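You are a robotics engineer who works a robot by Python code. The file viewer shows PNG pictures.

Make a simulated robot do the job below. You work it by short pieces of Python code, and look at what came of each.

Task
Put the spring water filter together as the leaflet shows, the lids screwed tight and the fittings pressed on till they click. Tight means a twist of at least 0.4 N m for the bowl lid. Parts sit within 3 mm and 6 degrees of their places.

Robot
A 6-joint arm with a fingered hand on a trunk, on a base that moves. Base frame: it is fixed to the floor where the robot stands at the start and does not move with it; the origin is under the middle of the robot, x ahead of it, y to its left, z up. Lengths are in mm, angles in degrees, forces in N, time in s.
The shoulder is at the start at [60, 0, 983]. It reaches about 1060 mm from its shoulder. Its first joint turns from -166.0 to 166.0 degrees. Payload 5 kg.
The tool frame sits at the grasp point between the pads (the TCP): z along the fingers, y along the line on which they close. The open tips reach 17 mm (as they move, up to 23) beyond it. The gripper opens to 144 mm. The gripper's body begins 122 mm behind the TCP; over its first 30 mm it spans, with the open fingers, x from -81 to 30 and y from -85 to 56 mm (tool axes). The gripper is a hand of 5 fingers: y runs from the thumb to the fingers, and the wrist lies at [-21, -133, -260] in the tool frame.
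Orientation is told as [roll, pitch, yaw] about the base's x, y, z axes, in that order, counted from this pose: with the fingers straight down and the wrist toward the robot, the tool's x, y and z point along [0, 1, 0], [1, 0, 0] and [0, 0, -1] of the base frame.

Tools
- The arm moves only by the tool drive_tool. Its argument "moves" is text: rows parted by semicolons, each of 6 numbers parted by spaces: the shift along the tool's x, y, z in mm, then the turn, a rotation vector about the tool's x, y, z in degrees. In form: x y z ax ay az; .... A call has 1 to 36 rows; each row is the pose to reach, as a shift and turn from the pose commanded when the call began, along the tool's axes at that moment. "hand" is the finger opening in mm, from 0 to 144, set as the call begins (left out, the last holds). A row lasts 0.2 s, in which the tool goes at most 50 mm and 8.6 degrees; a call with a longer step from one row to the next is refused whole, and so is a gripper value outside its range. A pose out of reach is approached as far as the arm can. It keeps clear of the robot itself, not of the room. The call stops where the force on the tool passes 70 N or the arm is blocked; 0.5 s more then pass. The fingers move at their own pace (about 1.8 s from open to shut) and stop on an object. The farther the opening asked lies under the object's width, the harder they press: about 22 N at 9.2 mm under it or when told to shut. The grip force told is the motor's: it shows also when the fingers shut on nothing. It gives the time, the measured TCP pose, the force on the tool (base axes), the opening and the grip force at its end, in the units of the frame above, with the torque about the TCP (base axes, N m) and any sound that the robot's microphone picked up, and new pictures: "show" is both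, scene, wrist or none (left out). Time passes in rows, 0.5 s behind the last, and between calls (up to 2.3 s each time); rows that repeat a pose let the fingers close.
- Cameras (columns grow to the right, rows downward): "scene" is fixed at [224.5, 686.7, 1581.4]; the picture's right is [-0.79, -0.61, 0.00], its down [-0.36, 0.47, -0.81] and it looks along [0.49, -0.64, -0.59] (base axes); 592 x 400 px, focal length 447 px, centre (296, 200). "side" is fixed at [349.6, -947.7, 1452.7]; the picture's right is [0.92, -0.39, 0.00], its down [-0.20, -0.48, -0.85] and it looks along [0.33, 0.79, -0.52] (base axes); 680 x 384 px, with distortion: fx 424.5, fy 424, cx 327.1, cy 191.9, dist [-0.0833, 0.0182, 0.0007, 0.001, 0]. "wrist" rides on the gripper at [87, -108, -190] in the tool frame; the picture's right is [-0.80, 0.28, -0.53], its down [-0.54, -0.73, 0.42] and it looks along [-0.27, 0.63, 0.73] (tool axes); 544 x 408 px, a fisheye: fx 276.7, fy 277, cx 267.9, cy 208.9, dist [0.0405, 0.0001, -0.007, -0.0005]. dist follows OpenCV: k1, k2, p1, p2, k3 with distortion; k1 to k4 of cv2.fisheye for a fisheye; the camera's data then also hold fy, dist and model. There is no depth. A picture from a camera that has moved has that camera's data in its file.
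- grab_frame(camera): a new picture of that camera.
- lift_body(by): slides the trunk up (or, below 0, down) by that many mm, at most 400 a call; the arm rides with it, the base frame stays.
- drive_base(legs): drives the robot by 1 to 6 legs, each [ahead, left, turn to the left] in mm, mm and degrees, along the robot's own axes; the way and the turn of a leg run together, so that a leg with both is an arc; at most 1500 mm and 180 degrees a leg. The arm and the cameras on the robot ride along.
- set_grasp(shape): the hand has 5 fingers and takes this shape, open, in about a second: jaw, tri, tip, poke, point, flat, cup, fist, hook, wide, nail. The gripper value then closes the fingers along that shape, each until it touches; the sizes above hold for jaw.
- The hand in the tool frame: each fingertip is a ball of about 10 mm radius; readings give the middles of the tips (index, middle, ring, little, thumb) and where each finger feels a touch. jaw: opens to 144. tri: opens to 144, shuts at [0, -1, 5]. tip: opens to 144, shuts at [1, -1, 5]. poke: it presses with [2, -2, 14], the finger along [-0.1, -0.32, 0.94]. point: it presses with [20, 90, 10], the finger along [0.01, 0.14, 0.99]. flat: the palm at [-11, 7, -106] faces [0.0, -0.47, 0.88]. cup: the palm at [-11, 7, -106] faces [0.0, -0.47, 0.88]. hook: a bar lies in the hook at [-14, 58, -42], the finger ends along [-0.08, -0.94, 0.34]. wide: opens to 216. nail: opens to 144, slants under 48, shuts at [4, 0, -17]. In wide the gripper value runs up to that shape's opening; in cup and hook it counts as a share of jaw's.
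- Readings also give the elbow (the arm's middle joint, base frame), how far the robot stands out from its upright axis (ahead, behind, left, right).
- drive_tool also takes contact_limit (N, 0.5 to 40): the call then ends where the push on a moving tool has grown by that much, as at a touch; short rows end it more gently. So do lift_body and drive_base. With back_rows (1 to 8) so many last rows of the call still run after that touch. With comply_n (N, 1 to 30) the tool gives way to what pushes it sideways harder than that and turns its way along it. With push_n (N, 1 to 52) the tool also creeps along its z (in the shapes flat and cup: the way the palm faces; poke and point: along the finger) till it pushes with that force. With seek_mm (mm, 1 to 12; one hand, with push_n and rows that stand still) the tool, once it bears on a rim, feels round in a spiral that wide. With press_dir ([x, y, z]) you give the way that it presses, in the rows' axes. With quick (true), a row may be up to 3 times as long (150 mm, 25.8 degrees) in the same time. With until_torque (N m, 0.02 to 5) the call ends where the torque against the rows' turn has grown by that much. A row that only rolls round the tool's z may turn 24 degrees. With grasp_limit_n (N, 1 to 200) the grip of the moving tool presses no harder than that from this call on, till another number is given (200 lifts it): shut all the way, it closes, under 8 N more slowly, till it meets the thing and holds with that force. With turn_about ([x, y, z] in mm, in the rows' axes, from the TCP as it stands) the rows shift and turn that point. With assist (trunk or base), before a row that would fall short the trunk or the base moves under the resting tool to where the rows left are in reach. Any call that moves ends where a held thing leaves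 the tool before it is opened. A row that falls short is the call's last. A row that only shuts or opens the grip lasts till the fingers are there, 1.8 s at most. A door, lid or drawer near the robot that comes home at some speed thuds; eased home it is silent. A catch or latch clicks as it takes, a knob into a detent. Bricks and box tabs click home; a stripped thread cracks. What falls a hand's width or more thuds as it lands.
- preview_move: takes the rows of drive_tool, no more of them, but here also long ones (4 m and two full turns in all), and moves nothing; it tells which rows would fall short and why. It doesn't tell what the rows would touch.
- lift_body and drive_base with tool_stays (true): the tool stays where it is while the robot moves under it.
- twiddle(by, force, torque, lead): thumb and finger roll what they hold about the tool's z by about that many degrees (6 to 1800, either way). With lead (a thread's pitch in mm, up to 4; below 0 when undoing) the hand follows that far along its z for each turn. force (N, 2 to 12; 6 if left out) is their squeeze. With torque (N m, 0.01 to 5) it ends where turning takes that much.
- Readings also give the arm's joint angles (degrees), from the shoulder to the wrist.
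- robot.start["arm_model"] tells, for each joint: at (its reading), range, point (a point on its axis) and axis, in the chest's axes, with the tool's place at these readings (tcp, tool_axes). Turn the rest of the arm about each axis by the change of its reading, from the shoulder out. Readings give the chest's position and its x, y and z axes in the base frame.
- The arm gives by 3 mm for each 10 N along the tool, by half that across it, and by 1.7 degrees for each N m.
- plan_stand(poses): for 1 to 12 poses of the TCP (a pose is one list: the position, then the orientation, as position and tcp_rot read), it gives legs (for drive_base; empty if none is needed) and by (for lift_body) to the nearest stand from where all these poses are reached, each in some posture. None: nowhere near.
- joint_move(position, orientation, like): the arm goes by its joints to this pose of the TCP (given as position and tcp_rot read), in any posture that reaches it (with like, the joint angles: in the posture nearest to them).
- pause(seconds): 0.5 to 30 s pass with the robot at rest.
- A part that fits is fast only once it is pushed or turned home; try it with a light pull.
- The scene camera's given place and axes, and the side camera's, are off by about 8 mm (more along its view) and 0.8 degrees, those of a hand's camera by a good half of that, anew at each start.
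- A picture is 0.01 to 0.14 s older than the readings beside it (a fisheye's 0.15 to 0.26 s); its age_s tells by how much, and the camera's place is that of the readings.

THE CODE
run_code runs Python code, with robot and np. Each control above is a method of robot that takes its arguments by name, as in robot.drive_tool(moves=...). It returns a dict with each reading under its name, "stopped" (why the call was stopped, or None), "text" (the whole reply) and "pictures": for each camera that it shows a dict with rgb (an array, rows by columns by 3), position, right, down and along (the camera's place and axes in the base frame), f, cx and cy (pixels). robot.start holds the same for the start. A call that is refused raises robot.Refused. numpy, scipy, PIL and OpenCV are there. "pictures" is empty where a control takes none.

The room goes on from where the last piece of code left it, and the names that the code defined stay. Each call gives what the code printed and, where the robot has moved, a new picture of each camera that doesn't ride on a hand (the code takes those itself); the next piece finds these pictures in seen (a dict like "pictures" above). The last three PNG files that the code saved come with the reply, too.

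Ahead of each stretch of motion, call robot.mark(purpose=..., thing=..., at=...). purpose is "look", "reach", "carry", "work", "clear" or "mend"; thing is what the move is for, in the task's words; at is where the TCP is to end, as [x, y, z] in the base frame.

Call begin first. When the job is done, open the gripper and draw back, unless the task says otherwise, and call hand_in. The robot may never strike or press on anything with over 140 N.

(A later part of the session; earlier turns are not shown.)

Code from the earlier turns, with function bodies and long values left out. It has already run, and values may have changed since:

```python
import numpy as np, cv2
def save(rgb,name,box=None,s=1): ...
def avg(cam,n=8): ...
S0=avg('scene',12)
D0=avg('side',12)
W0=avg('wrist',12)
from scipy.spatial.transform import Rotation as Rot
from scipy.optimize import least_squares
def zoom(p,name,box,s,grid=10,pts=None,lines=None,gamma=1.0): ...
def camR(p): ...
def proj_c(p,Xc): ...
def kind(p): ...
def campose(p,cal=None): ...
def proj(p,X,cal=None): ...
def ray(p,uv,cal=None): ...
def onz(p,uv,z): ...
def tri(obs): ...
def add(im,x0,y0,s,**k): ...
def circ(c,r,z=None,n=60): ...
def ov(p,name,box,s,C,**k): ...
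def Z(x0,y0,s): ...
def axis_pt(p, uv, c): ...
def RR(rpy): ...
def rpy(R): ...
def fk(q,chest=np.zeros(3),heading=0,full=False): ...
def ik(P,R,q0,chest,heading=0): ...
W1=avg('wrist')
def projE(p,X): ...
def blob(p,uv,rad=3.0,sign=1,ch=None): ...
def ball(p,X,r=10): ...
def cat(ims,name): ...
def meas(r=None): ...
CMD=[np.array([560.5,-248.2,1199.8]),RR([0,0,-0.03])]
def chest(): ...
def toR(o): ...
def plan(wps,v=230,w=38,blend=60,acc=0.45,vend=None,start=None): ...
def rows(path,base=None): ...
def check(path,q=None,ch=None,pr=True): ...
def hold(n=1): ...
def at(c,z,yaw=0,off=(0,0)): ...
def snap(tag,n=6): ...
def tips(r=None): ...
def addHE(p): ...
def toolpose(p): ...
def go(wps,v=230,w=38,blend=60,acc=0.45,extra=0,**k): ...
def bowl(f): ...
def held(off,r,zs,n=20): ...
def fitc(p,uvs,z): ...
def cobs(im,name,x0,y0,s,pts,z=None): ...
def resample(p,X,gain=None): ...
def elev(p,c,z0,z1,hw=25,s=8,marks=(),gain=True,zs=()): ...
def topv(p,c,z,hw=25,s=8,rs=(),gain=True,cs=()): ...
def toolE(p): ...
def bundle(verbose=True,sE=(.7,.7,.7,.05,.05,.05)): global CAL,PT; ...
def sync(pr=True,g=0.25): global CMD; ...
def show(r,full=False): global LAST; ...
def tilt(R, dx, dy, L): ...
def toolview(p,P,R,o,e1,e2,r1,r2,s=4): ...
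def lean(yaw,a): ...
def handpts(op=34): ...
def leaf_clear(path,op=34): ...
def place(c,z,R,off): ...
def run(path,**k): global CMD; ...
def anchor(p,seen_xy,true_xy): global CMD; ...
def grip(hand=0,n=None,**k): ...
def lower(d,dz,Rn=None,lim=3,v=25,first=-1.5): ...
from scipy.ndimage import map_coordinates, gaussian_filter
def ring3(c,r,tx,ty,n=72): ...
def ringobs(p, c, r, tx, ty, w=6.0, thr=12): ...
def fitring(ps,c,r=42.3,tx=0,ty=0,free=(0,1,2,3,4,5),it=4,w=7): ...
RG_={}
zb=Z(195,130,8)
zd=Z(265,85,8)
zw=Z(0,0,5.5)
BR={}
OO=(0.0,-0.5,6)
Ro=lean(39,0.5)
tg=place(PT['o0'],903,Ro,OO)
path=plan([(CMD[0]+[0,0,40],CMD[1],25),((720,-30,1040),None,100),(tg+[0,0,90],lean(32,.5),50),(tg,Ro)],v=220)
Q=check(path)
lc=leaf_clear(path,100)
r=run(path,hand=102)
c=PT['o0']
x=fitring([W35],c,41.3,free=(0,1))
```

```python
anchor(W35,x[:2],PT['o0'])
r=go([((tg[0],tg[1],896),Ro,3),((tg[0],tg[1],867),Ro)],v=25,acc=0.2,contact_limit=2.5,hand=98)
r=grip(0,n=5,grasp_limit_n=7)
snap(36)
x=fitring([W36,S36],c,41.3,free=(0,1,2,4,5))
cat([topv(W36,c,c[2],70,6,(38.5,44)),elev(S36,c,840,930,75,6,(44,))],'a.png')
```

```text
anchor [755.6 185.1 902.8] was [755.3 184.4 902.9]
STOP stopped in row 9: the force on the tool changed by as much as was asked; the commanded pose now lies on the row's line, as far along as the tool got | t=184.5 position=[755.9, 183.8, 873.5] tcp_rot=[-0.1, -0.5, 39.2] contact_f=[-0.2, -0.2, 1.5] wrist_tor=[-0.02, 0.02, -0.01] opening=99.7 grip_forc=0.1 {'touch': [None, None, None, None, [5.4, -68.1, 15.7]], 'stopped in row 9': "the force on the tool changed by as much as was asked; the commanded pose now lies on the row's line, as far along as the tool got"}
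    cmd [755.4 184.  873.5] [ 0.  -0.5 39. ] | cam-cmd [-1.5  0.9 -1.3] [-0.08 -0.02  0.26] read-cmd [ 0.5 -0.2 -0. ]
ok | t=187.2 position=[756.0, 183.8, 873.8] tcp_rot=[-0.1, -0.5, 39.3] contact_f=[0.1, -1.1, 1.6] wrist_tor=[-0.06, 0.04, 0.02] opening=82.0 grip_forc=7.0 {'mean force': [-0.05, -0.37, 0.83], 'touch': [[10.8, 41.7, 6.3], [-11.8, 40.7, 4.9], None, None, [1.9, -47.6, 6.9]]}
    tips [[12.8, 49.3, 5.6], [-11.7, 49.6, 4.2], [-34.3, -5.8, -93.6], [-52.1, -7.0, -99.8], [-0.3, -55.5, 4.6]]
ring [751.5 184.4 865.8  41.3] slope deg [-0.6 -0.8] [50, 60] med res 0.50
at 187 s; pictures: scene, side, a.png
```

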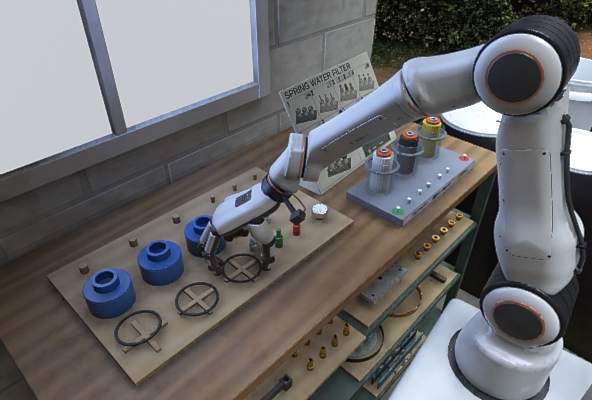

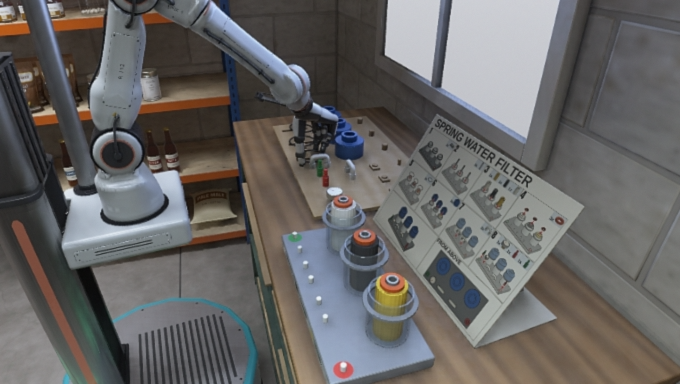

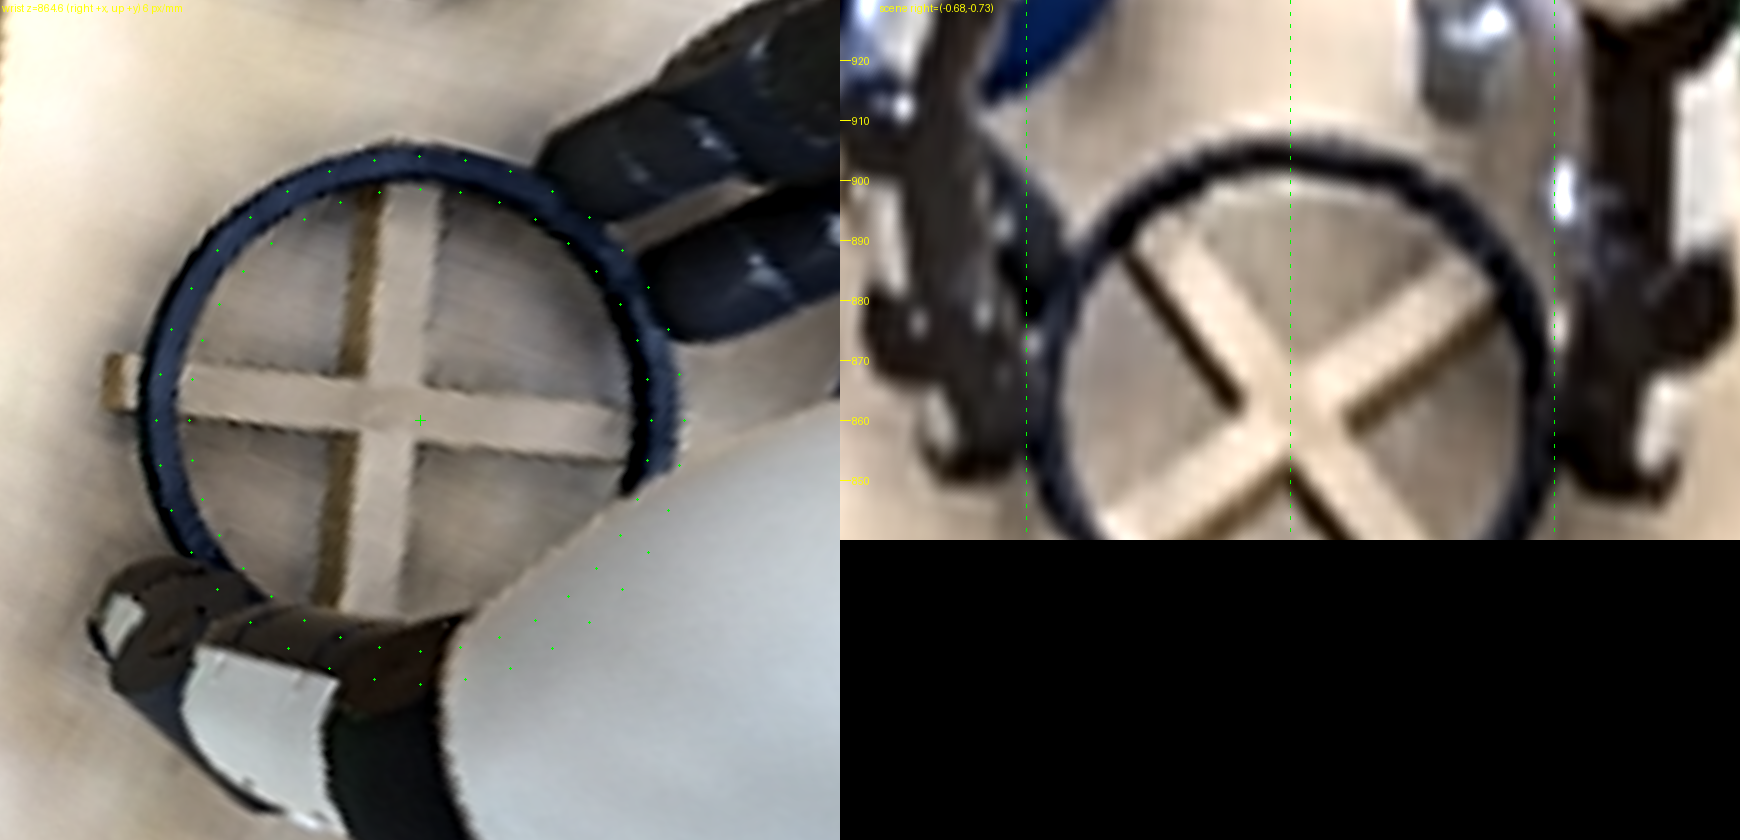

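```python
OO=(0.3,-2.3,6.5)
Rb=lean(-35,0.5)
tg2=place(PT['f2'],980,Rb,OO)
robot.mark(purpose='carry',thing='first O-ring',at=[tg2[0],tg2[1],955])
P=CMD[0]
path=plan([(P+[0,0,110],lean(35,.5),60),((700,-100,1030),None,100),((tg2[0],tg2[1],1030),Rb,25),(tg2,Rb)],v=220,acc=0.7)
check(path); lc=leaf_clear(path,90); print(lc.min()); assert lc.min()>14
run(path); sync()
snap(37,10); c=PT['f2']
P,R=CMD; x=fitring([W37,D37],P+R@np.array(OO),41.3,free=(0,1,2,4,5))
C=[ring3(x[:3],*x[3:])]
cat([topv(W37,c,x[2],60,5,(38.5,44)),topv(D37,c,x[2],60,5,(38.5,44)),topv(S37,c,x[2],60,5,(38.5,44))],'a.png')
cat([topv(W37,c,962.5,60,5,(36.5,)),topv(W37,c,942.9,60,5,(46,)),topv(D37,c,962.5,60,5,(36.5,))],'b.png')
```

```text
rows 23 err 0.0 maxstep [5. 5. 0. 7. 7. 5. 7.] min q5 32 min q3 77 end [ 62.  30.   0.  79.  13.  47. -55.]
102.0
ok | t=192.9 position=[637.9, -519.6, 978.0] tcp_rot=[0.1, -0.3, -35.0] contact_f=[0.4, 0.3, 0.1] wrist_tor=[0.0, -0.03, 0.01] opening=80.7 grip_forc=6.9 {'touch': [[10.3, 41.1, 4.7], [-11.4, 40.9, 4.5], None, None, [2.0, -45.7, 5.1]]}
    cmd [ 638.  -518.9  980. ] [  0.   -0.5 -35. ] | cam-cmd [-0.6 -0.3 -2. ] [ 0.12  0.16 -0.  ] read-cmd [-0.1 -0.7 -2. ]
ring [ 637.4 -517.6  969.5   41.3] slope deg [ 2.4 -0.6] [56, 36] med res 0.26
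at 193 s; pictures: scene, side, a.png, b.png
```

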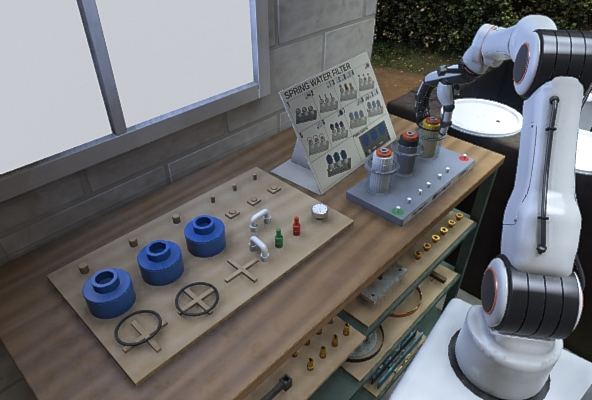

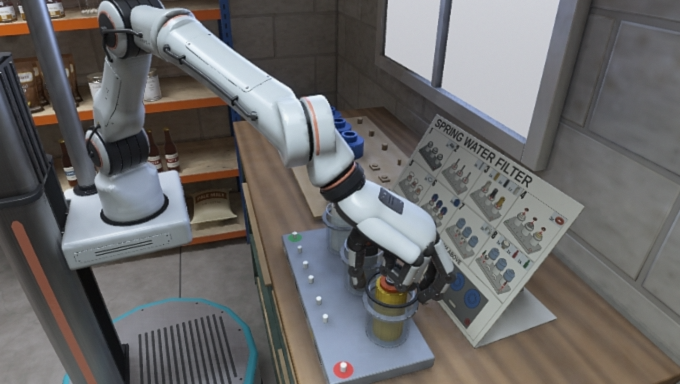

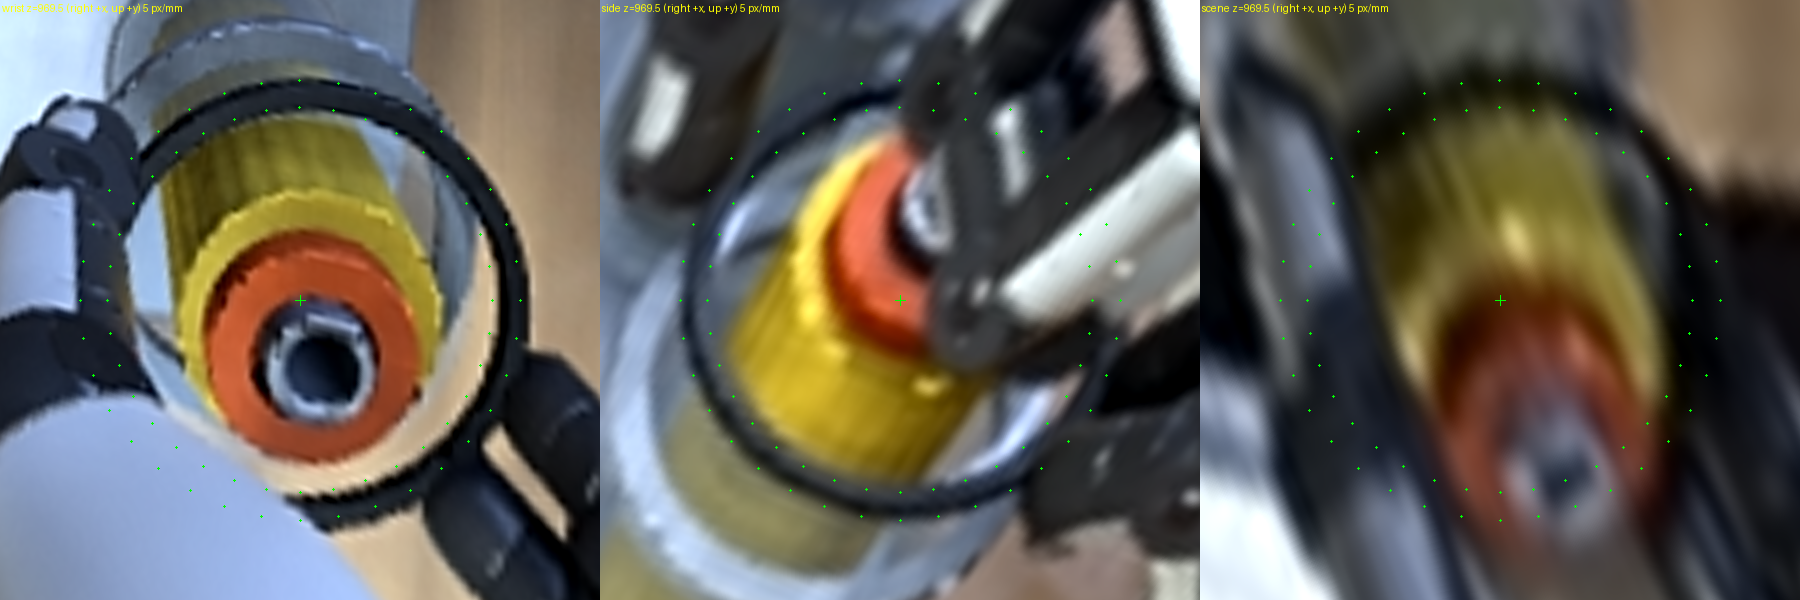

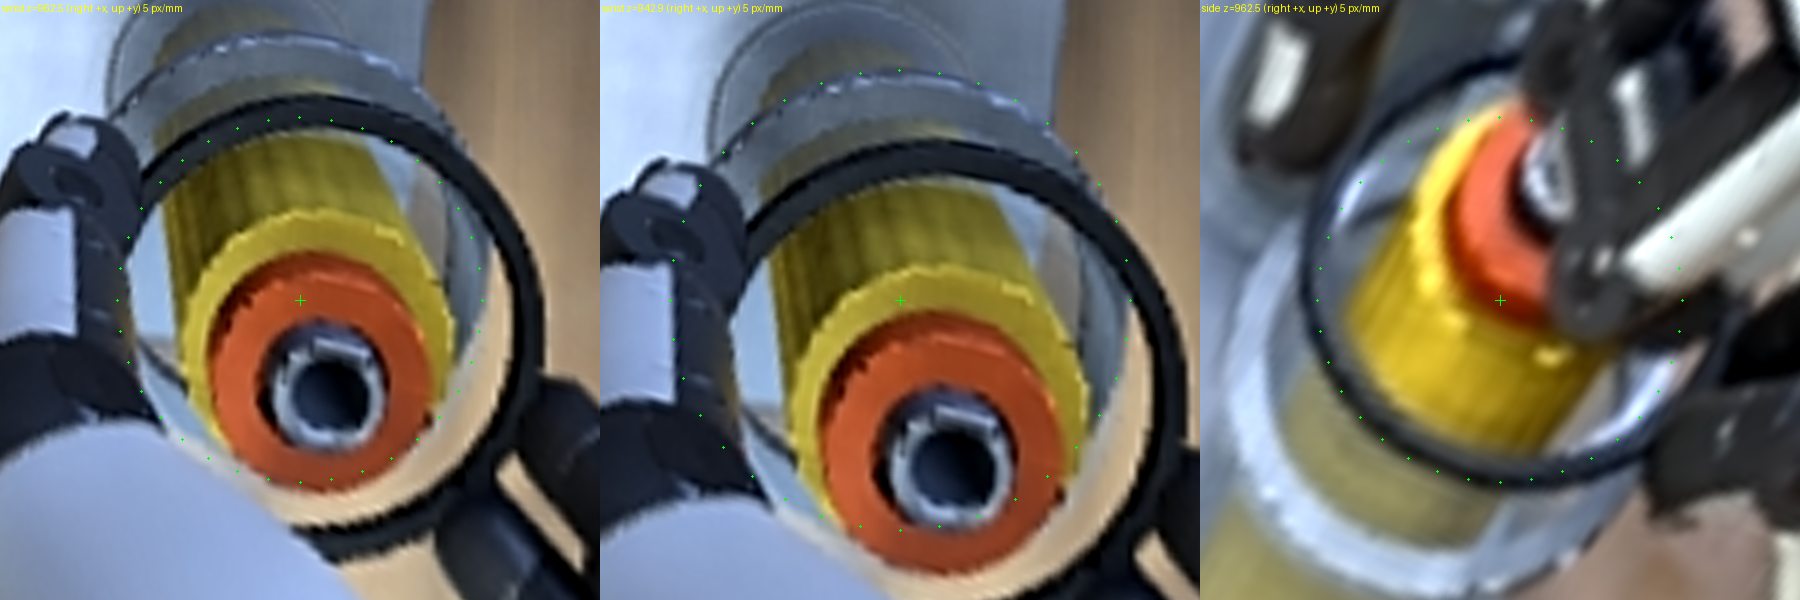

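```python
r=lower((-1.0,0.2),-27,lim=3,v=22)
snap(38,10)
P,R=CMD; x=fitring([W38,D38],P+R@np.array(OO)-[0,0,1.5],41.3,free=(0,1,2,4,5))
cat([elev(p,c,890,1010,60,5,(37,46)) for p in (D38,S38,W38)],'a.png')
```

```text
STOP stopped in row 9: the force on the tool changed by as much as was asked; the commanded pose now lies on the row's line, as far along as the tool got | t=195.2 position=[636.0, -518.7, 956.6] tcp_rot=[0.2, -0.3, -35.0] contact_f=[-0.4, 0.2, 2.0] wrist_tor=[0.0, -0.03, 0.0] opening=80.0 grip_forc=7.4 {'touch': [[10.4, 41.3, 5.2], [-11.1, 41.5, 7.3], None, None, [1.1, -46.1, 5.6]], 'stopped in row 9': "the force on the tool changed by as much as was asked; the commanded pose now lies on the row's line, as far along as the tool got"}
    cmd [ 636.9 -518.8  956.6] [  0.    -0.43 -35.  ] | cam-cmd [ 0.7 -1.   0.2] [ 0.26  0.04 -0.04] read-cmd [-0.9  0.1  0. ]
ring [ 636.6 -515.4  949.6   41.3] slope deg [3.9 7.2] [51, 33] med res 0.50
at 195 s; pictures: scene, side, a.png
```

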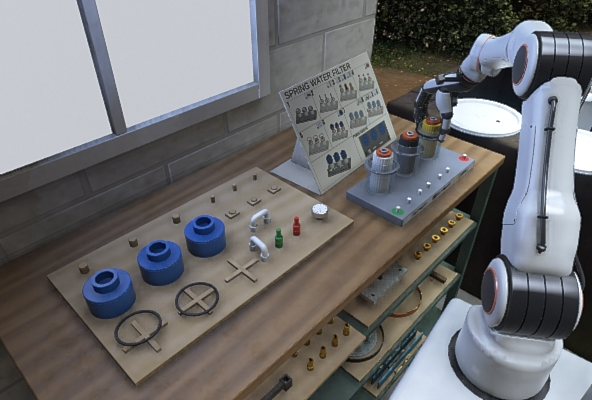

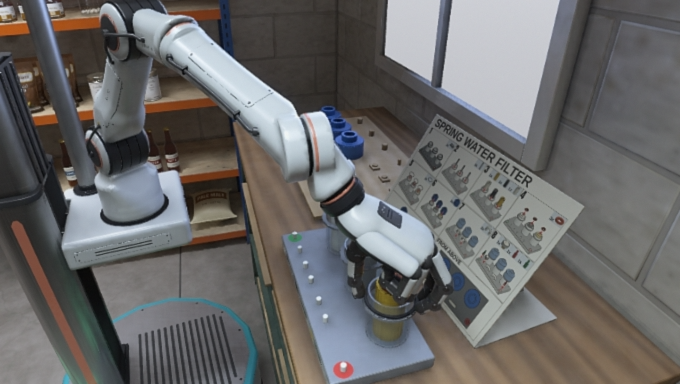

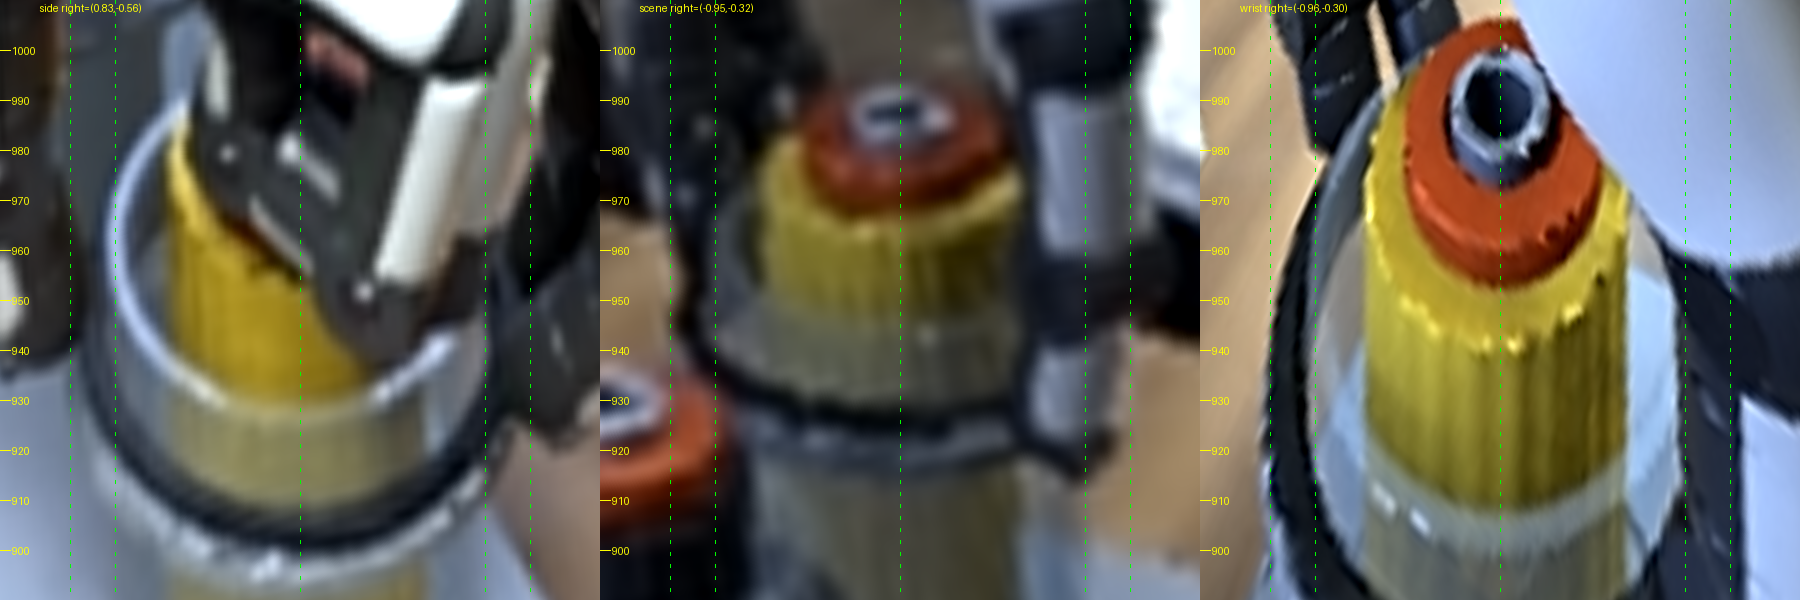

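```python
robot.mark(purpose='clear',thing='first O-ring',at=[CMD[0][0],CMD[0][1],1030])
grip(102)
OO=(0.3,-1.8,6.5)
Ro=lean(-51,0.5)
tg=place(PT['o1'],900,Ro,OO)
path=plan([(CMD[0]+[0,0,85],CMD[1],35),((720,-30,1035),None,100),(tg+[0,0,70],Ro,45),(tg,Ro)],v=230)
Q=check(path); lc=leaf_clear(path,100); print(lc.min()); assert lc.min()>14
robot.mark(purpose='reach',thing='second O-ring',at=[tg[0],tg[1],873])
r=run(path); sync()
snap(39); c=PT['o1']
x=fitring([W39],c,41.3,free=(0,1))
fitring([D39],(*PT['f2'][:2],946),41.3,free=(2,4,5),w=5)
cat([topv(W39,c,c[2],70,5,(38.5,44)),elev(D39,PT['f2'],890,1010,60,5,(37,46)),elev(S39,PT['f2'],890,1010,60,5,(37,46))],'b.png')
```

```text
ok | t=196.9 position=[636.0, -518.7, 956.2] tcp_rot=[0.1, -0.2, -35.2] contact_f=[-0.5, 0.1, 0.0] wrist_tor=[0.0, 0.01, 0.04] opening=99.8 grip_forc=0.1 {'mean force': [0.17, 0.16, 0.43]}
    tips [[11.3, 61.0, 5.1], [-11.7, 60.3, 5.6], [-35.2, -11.5, -80.1], [-50.7, -11.2, -88.7], [0.4, -62.2, 4.2]]
rows 24 err 0.0 maxstep [ 7.  6.  0.  8.  8.  4. 11.] min q5 38 min q3 76 end [-36.  23.   0. 101. -64.  73.  90.]
101.0
ok | t=202.9 position=[764.2, 299.9, 900.2] tcp_rot=[-0.1, -0.7, -50.8] contact_f=[0.8, 0.2, 0.2] wrist_tor=[0.01, 0.03, 0.03] opening=100.2 grip_forc=0.0 {}
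    cmd [767.4 301.8 900. ] [ -0.   -0.5 -51. ] | cam-cmd [-2.7 -1.  -0.1] [-0.17 -0.07  0.1 ] read-cmd [-3.2 -1.9  0.2]
ring [765.  303.9 864.5  41.3] slope deg [0. 0.] [57] med res 0.34
ring [ 636.3 -517.3  945.    41.3] slope deg [-1.3 -1.9] [47] med res 0.15
at 203 s; pictures: scene, side, b.png
```

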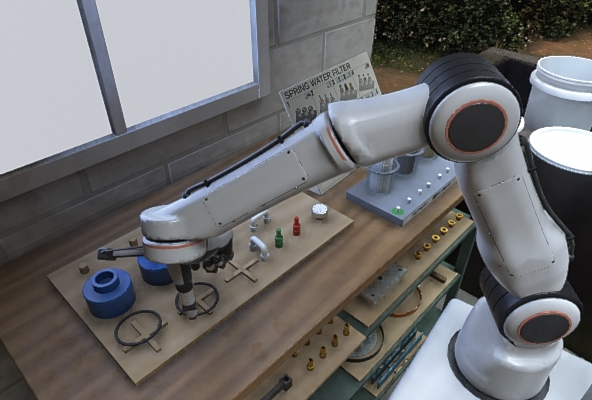

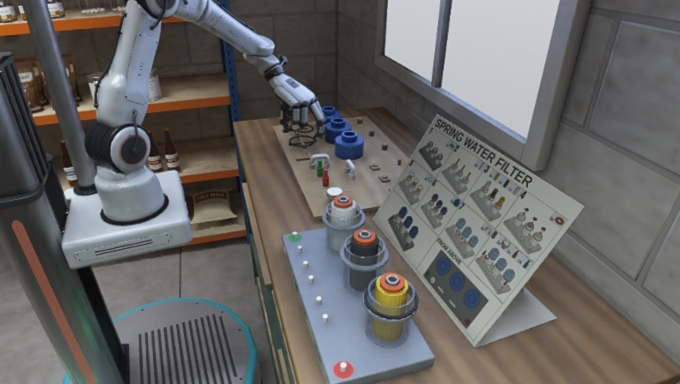

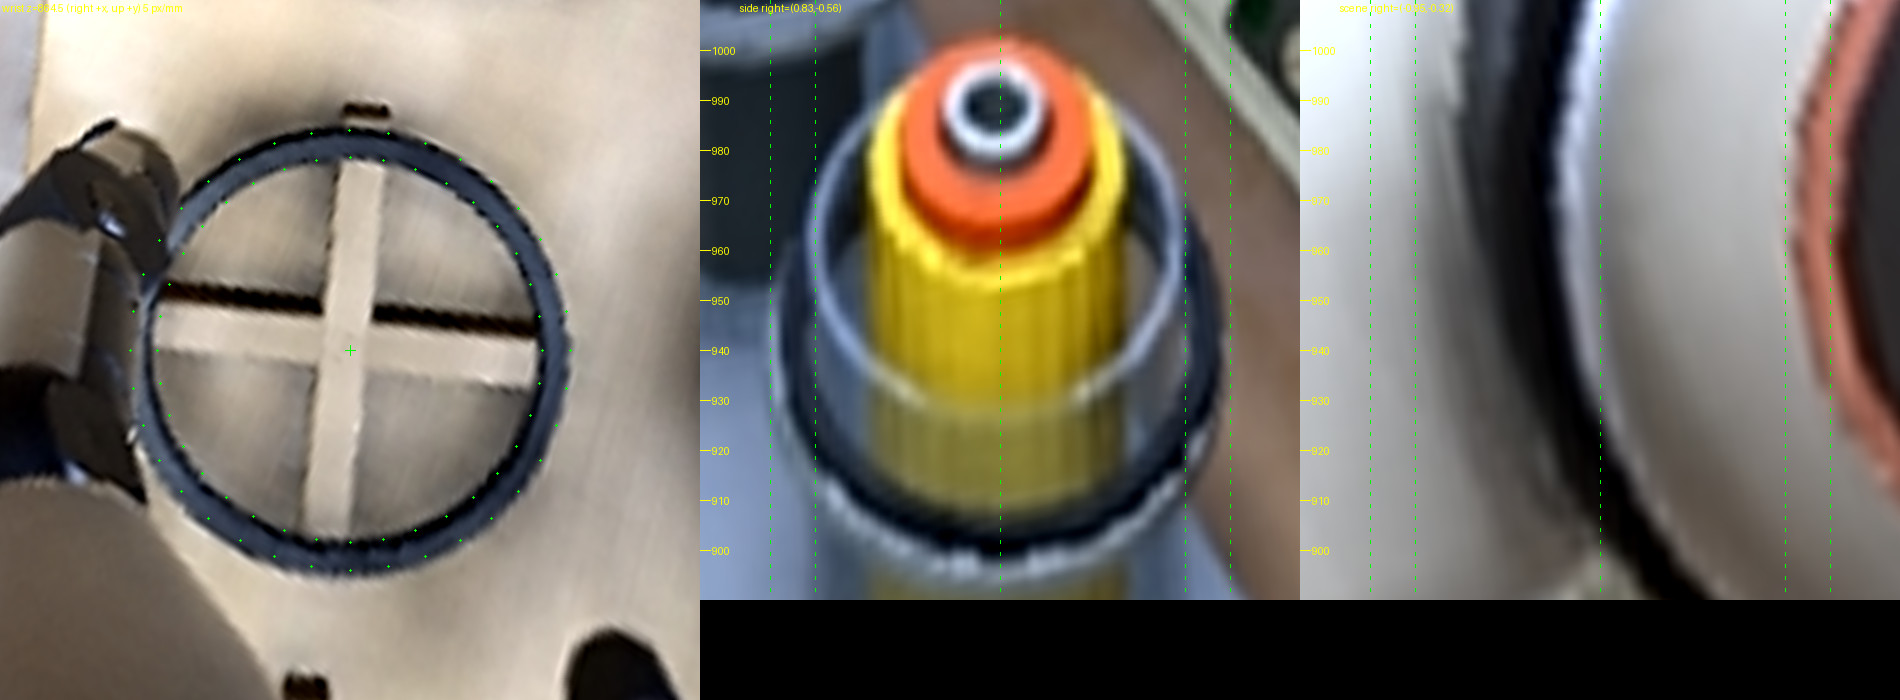

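```python
anchor(W39,PT['o1'][:2]+[-0.7,0.2],PT['o1'])
r=go([((tg[0],tg[1],894),Ro,3),((tg[0],tg[1],868),Ro)],v=25,acc=0.2,contact_limit=2.5)
r=grip(0,n=5,grasp_limit_n=7)
assert r['opening']>70 and sum(t is not None for t in r['touch'])==3
OO=(0.3,-2.3,6.5)
Rb=lean(-35,0.5)
tg2=place(PT['f1'],981,Rb,OO)
robot.mark(purpose='carry',thing='second O-ring',at=[tg2[0],tg2[1],956])
P=CMD[0]
path=plan([(P+[0,0,100],Ro,60),((700,-80,1030),None,100),((tg2[0],tg2[1],1030),Rb,25),(tg2,Rb)],v=220,acc=0.7)
check(path); lc=leaf_clear(path,90); print(lc.min()); assert lc.min()>14
run(path); sync()
snap(40,10); c=PT['f1']
P,R=CMD; x=fitring([W40,D40],P+R@np.array(OO)-[0,0,1.5],41.3,free=(0,1,2,4,5))
cat([topv(W40,c,x[2],60,5,(38.5,44)),topv(D40,c,x[2],60,5,(38.5,44)),topv(W40,c,942.9,60,5,(46,))],'a.png')
```

```text
anchor [765.4 300.6 900. ] was [766.7 301.4 900. ]
STOP stopped in row 8: the force on the tool changed by as much as was asked; the commanded pose now lies on the row's line, as far along as the tool got | t=205.1 position=[768.1, 303.0, 873.5] tcp_rot=[-0.1, -0.6, -50.8] contact_f=[-0.1, -0.3, 1.4] wrist_tor=[0.04, 0.03, -0.02] opening=99.7 grip_forc=0.1 {'touch': [None, None, None, None, [5.0, -69.6, 15.7]], 'stopped in row 8': "the force on the tool changed by as much as was asked; the commanded pose now lies on the row's line, as far along as the tool got"}
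    cmd [767.4 301.8 873.6] [ -0.   -0.5 -51. ] | cam-cmd [ 0.4  0.9 -1.8] [-0.12  0.01  0.19] read-cmd [ 0.7  1.2 -0.1]
ok | t=207.1 position=[767.9, 302.8, 872.8] tcp_rot=[-0.1, -0.3, -51.0] contact_f=[0.8, 1.0, 1.5] wrist_tor=[0.07, -0.01, -0.04] opening=81.1 grip_forc=7.3 {'mean force': [0.12, 0.38, 1.62], 'touch': [[10.9, 40.7, 5.4], [-11.4, 42.4, 4.8], None, None, [-1.7, -47.2, 6.6]]}
    tips [[13.9, 49.4, 6.2], [-12.0, 50.3, 7.0], [-35.2, -9.1, -89.8], [-51.6, -8.6, -98.3], [-0.1, -53.4, 3.8]]
rows 23 err 0.0 maxstep [ 7.  5.  0.  5.  8.  4. 12.] min q5 36 min q3 99 end [ 54.  14.   0. 101.  14.  36. -45.]
110.0
ok | t=212.3 position=[650.5, -395.2, 980.2] tcp_rot=[0.1, -0.4, -35.1] contact_f=[0.1, 0.1, 0.2] wrist_tor=[0.02, -0.04, 0.0] opening=81.2 grip_forc=7.5 {'touch': [[11.2, 40.2, 6.2], [-10.3, 42.0, 6.3], None, None, [-2.3, -44.9, 6.4]]}
    cmd [ 651.7 -394.4  981. ] [  0.   -0.5 -35. ] | cam-cmd [-0.1 -0.9 -0.4] [-0.01 -0.01  0.04] read-cmd [-1.2 -0.8 -0.8]
ring [ 650.2 -397.6  971.9   41.3] slope deg [-0.1 -0.7] [37, 27] med res 0.51
at 212 s; pictures: scene, side, a.png
```

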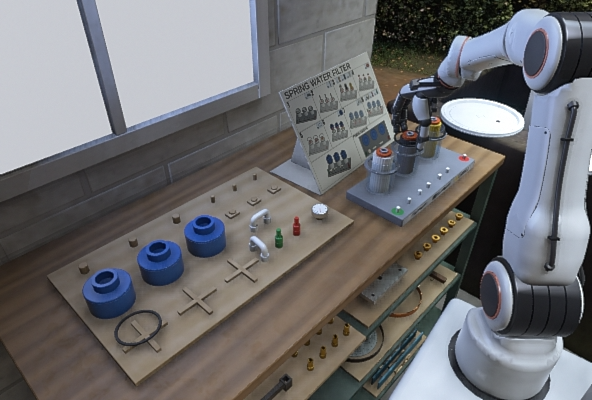

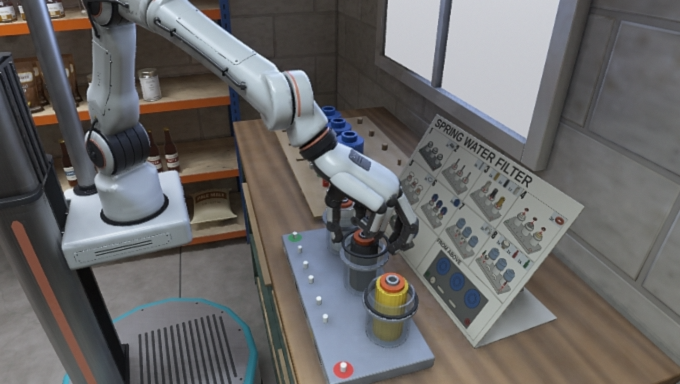

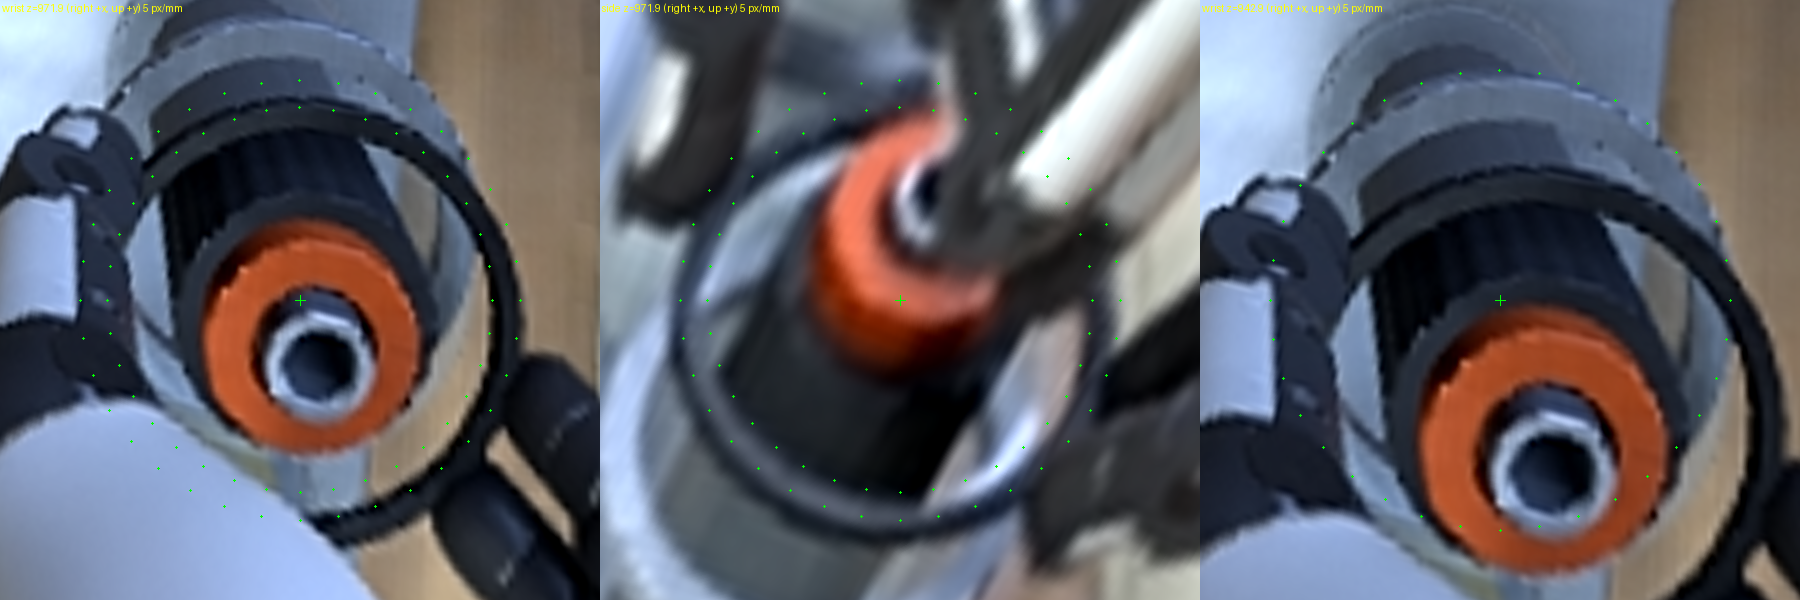

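```python
r=lower((0.3,3.7),-27,lim=3,v=22)
snap(41,10)
cat([elev(p,c,890,1010,60,5,(37,46)) for p in (D41,S41,W41)],'a.png')
```

```text
STOP stopped in row 10: the force on the tool changed by as much as was asked; the commanded pose now lies on the row's line, as far along as the tool got | t=214.9 position=[650.7, -391.0, 955.5] tcp_rot=[0.1, -0.4, -35.1] contact_f=[-0.3, -0.1, 1.5] wrist_tor=[0.0, 0.02, -0.01] opening=80.5 grip_forc=6.9 {'touch': [[11.0, 41.4, 6.9], [-11.0, 42.0, 6.4], None, None, [-2.7, -45.0, 6.0]], 'stopped in row 10': "the force on the tool changed by as much as was asked; the commanded pose now lies on the row's line, as far along as the tool got"}
    cmd [ 651.9 -390.9  955.5] [ -0.    -0.5  -34.99] | cam-cmd [-1.2 -1.   1.5] [ 0.    0.12 -0.02] read-cmd [-1.2 -0.1 -0. ]
at 215 s; pictures: scene, side, a.png
```

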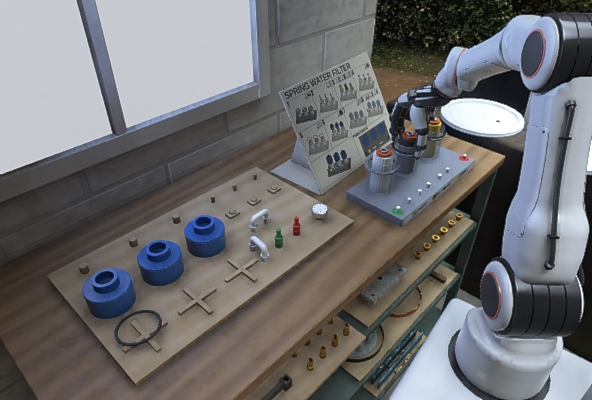

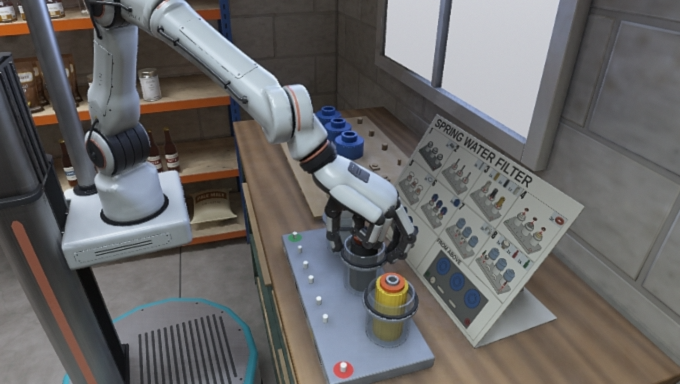

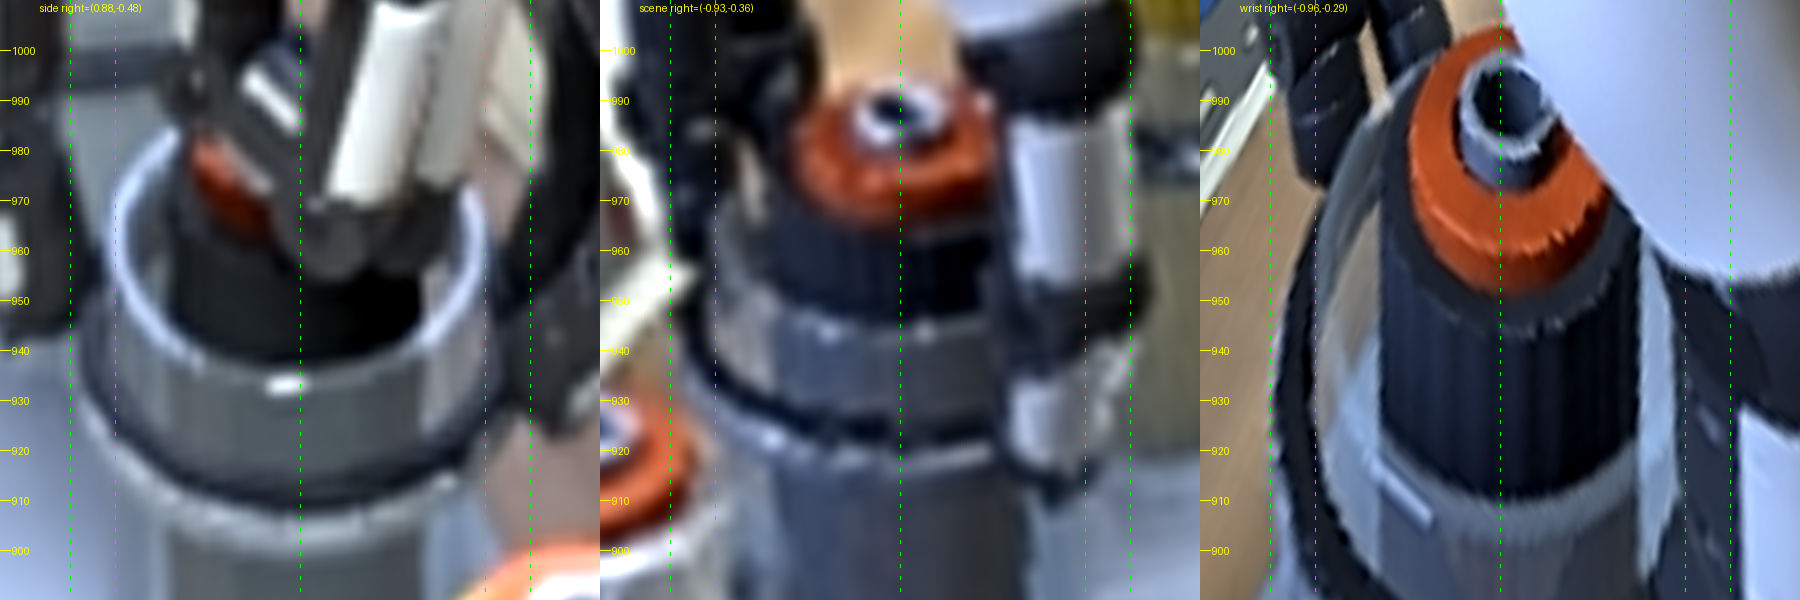

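```python
robot.mark(purpose='clear',thing='second O-ring',at=[CMD[0][0],CMD[0][1],1030])
grip(102)
OO=(0.3,-1.8,9)
Ro=Rot.from_rotvec(np.radians([0.9,6.0,0])).as_matrix()@lean(-93,0.0)
print(-Ro[:,2])
tg=place(PT['o2'],900,Ro,OO)
path=plan([(CMD[0]+[0,0,85],CMD[1],35),((720,0,1035),None,100),(tg+[0,-10,70],Ro,45),(tg,Ro)],v=230)
Q=check(path); lc=leaf_clear(path,100); print(lc.min()); assert lc.min()>14
print(robot.preview_move(moves=rows(path))['text'])
```

```text
ok | t=217.1 position=[652.0, -388.9, 955.4] tcp_rot=[0.1, -0.4, -35.1] contact_f=[-0.6, 0.6, -0.3] wrist_tor=[0.0, -0.03, 0.03] opening=102.4 grip_forc=0.0 {'mean force': [-0.14, 0.03, 0.39]}
    tips [[11.6, 60.8, 5.9], [-12.9, 61.4, 6.0], [-36.6, -9.5, -78.8], [-51.6, -10.9, -88.1], [0.5, -62.6, 4.4]]
[ 0.1  -0.02  0.99]
rows 23 err 0.0 maxstep [ 8. 11.  0. 18. 13. 17. 16.] min q5 32 min q3 24 end [-39.  66.   0.  27. -88. 151.  62.]
99.0
every row is in reach
fingertips at the last pose, as now bent (base frame): [[815.0, 357.0, 893.0], [791.0, 358.0, 895.0], [780.0, 429.0, 983.0], [765.0, 431.0, 994.0], [810.0, 480.0, 897.0]]
at 217 s; pictures: scene, side
```

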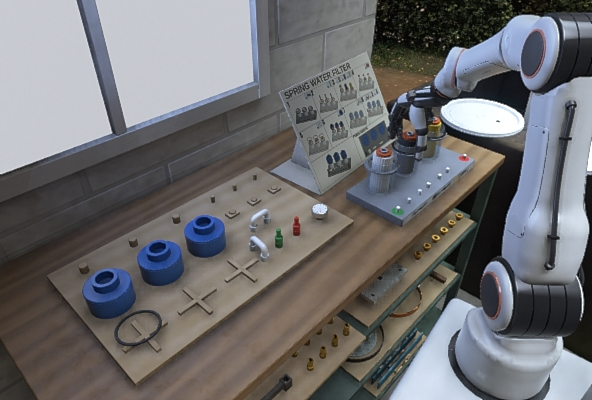

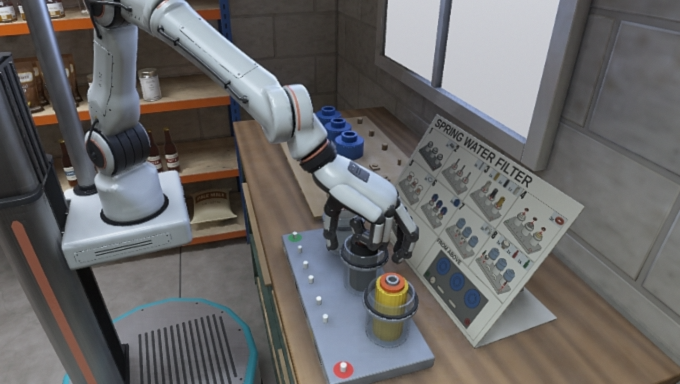

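```python
Ro=Rot.from_rotvec(np.radians([0.9,5.5,0])).as_matrix()@lean(-90,0.0)
tg=place(PT['o2'],899,Ro,OO)
path=plan([(CMD[0]+[0,0,85],CMD[1],35),((720,0,1035),lean(-50,0),100),(tg+[-10,-30,60],None,45),(tg,Ro)],v=200,w=32,acc=0.6)
Q=check(path); lc=leaf_clear(path,100); print(lc.min()); assert lc.min()>14
print([(p.round(0).tolist()) for p,_ in path[-7:]])
robot.mark(purpose='reach',thing='third O-ring',at=[tg[0],tg[1],874])
r=run(path); sync()
snap(42); c=PT['o2']
x=fitring([W42],c,41.3,*RG_['o2'][4:],free=(0,1))
fitring([D42],(*PT['f1'][:2],946),41.3,free=(2,4,5),w=5)
cat([topv(W42,c,c[2],80,6,(38.5,44)),elev(D42,PT['f1'],890,1010,60,5,(37,46))],'b.png')
```

```text
rows 27 err 0.0 maxstep [ 6.  8.  0. 11.  8.  9. 12.] min q5 32 min q3 34 end [-39.  62.   0.  34. -80. 141.  70.]
97.0
[[774.0, 279.0, 980.0], [782.0, 317.0, 973.0], [789.0, 354.0, 965.0], [796.0, 387.0, 947.0], [802.0, 406.0, 922.0], [804.0, 415.0, 905.0], [805.0, 418.0, 899.0]]
ok | t=223.7 position=[806.2, 418.7, 900.9] tcp_rot=[-5.6, 0.9, -90.1] contact_f=[-0.5, -0.2, -0.3] wrist_tor=[0.01, 0.02, -0.01] opening=102.4 grip_forc=0.0 {}
    cmd [805.4 417.9 899. ] [ -5.5    0.9  -90.04] | cam-cmd [0.5 0.4 1.4] [0.02 0.05 0.1 ] read-cmd [0.8 0.8 1.9]
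ring [802.1 421.2 861.9  41.3] slope deg [-6.1  0.9] [56] med res 0.30
ring [ 650.1 -392.9  946.9   41.3] slope deg [0.9 2.9] [37] med res 0.21
at 224 s; pictures: scene, side, b.png
```

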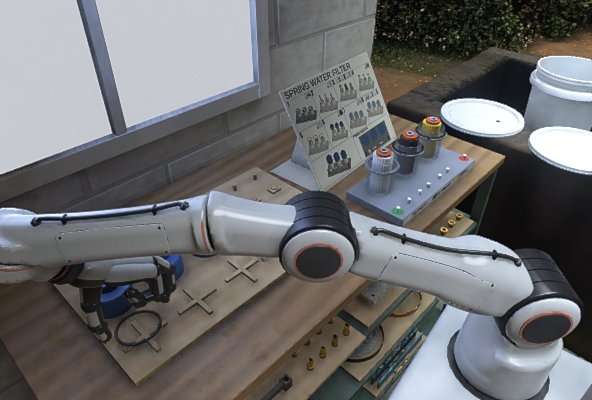

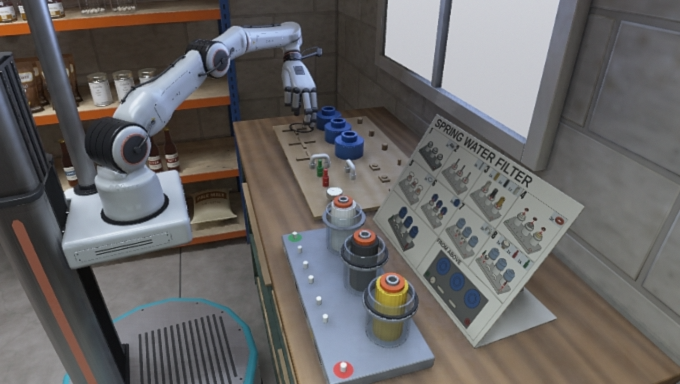

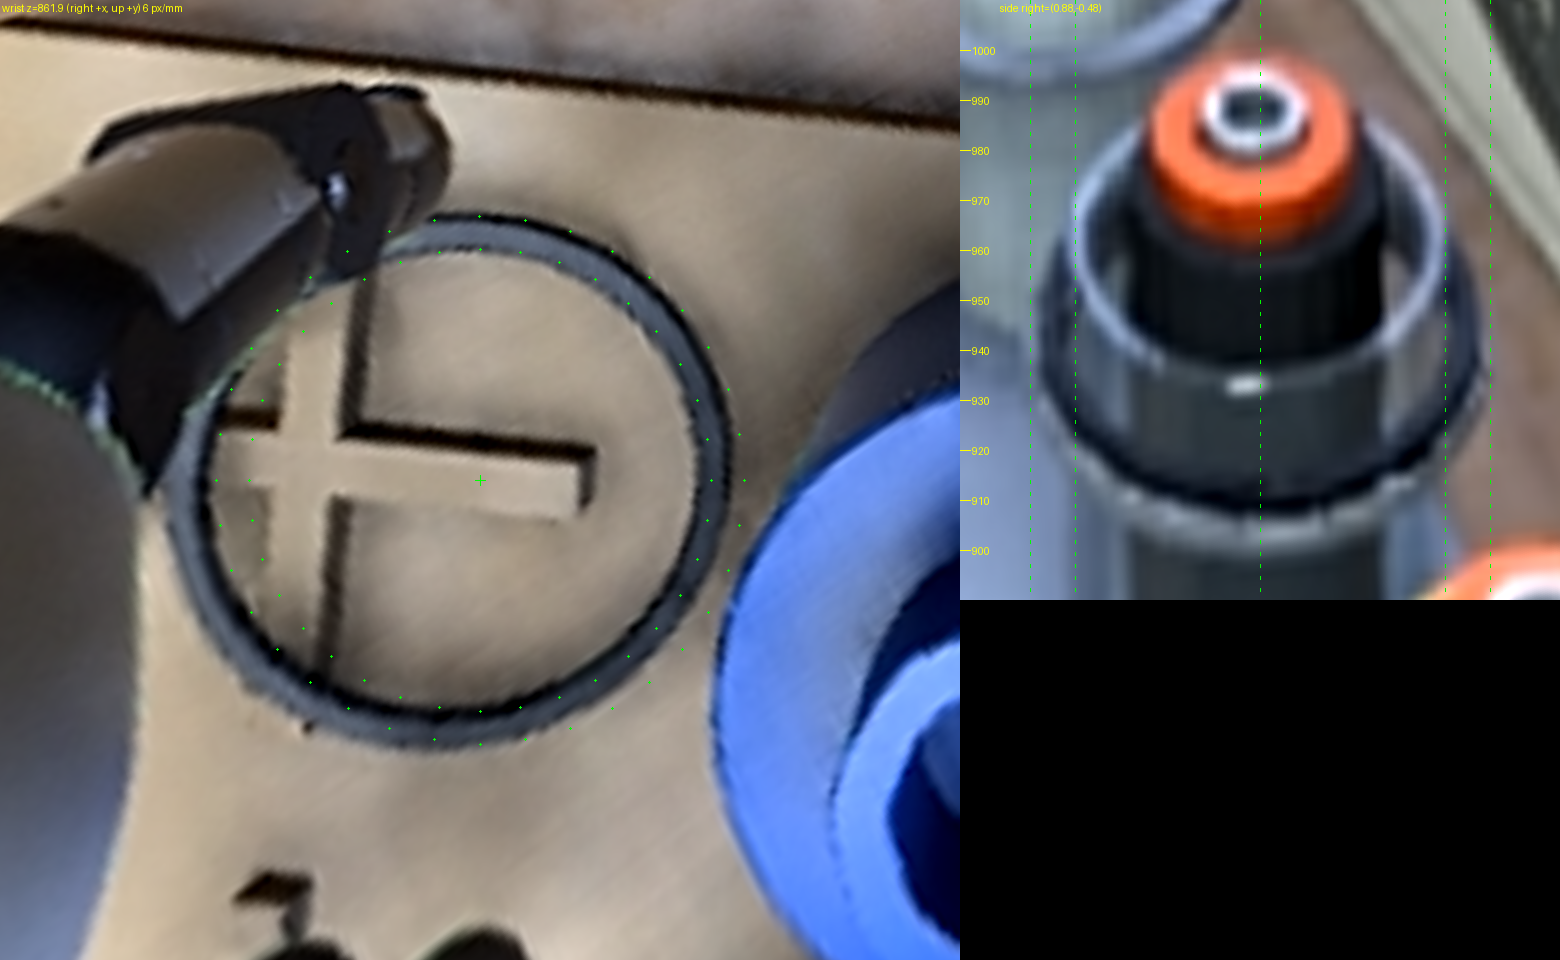

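```python
def topuv(p,c,z,hw,s,X,Y): return projE(p,np.array([c[0]+X/s-hw,c[1]-Y/s+hw,z]))[0]
mid=[(480,231),(600,265),(680,345),(712,470),(685,585),(590,685),(450,729),(320,700),(230,625),(187,510),(195,420)]
uvs=np.array([topuv(W42,c,c[2],80,6,*a) for a in mid])
def fit_pts(p,uvs,x0,free,r=41.3):
    x=np.array(x0,float); free=list(free)
    def f(y):
        z=x.copy(); z[free]=y; uv=projE(p,ring3(z[:3],*z[3:],n=720)); return np.array([np.linalg.norm(uv-q,axis=1).min() for q in uvs])
    s=least_squares(f,x[free],x_scale=np.array([1,1,1,1,.02,.02])[free],diff_step=1e-4); x[free]=s.x; print(x[:4].round(1),np.degrees(x[4:]).round(1),s.fun.round(1)); return x
for z in (861.9,864,866): x=fit_pts(W42,uvs,[c[0]-2,c[1],z,41.3,*RG_['o2'][4:]],(0,1))
x=fit_pts(W42,uvs,[c[0]-2,c[1],864,41.3,*RG_['o2'][4:]],(0,1,2))
print(toolpose(W42)[0])
```

```text
[801.  420.  861.9  41.3] [-6.1  0.9] [0.4 0.8 0.6 0.2 0.7 0.6 0.6 0.4 0.6 0.7 1. ]
[801.9 421.  864.   41.3] [-6.1  0.9] [0.1 0.4 0.3 0.2 0.4 0.3 0.3 0.1 0.2 0.4 0.6]
[802.8 421.9 866.   41.3] [-6.1  0.9] [0.4 0.3 0.1 0.4 0.2 0.1 0.1 0.3 0.2 0.1 0.1]
[802.4 421.6 865.3  41.3] [-6.1  0.9] [0.3 0.3 0.2 0.3 0.3 0.2 0.1 0.2 0.2 0.  0.3]
[805.94 418.35 900.43]
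at 224 s; pictures: none, as the robot has not moved
```

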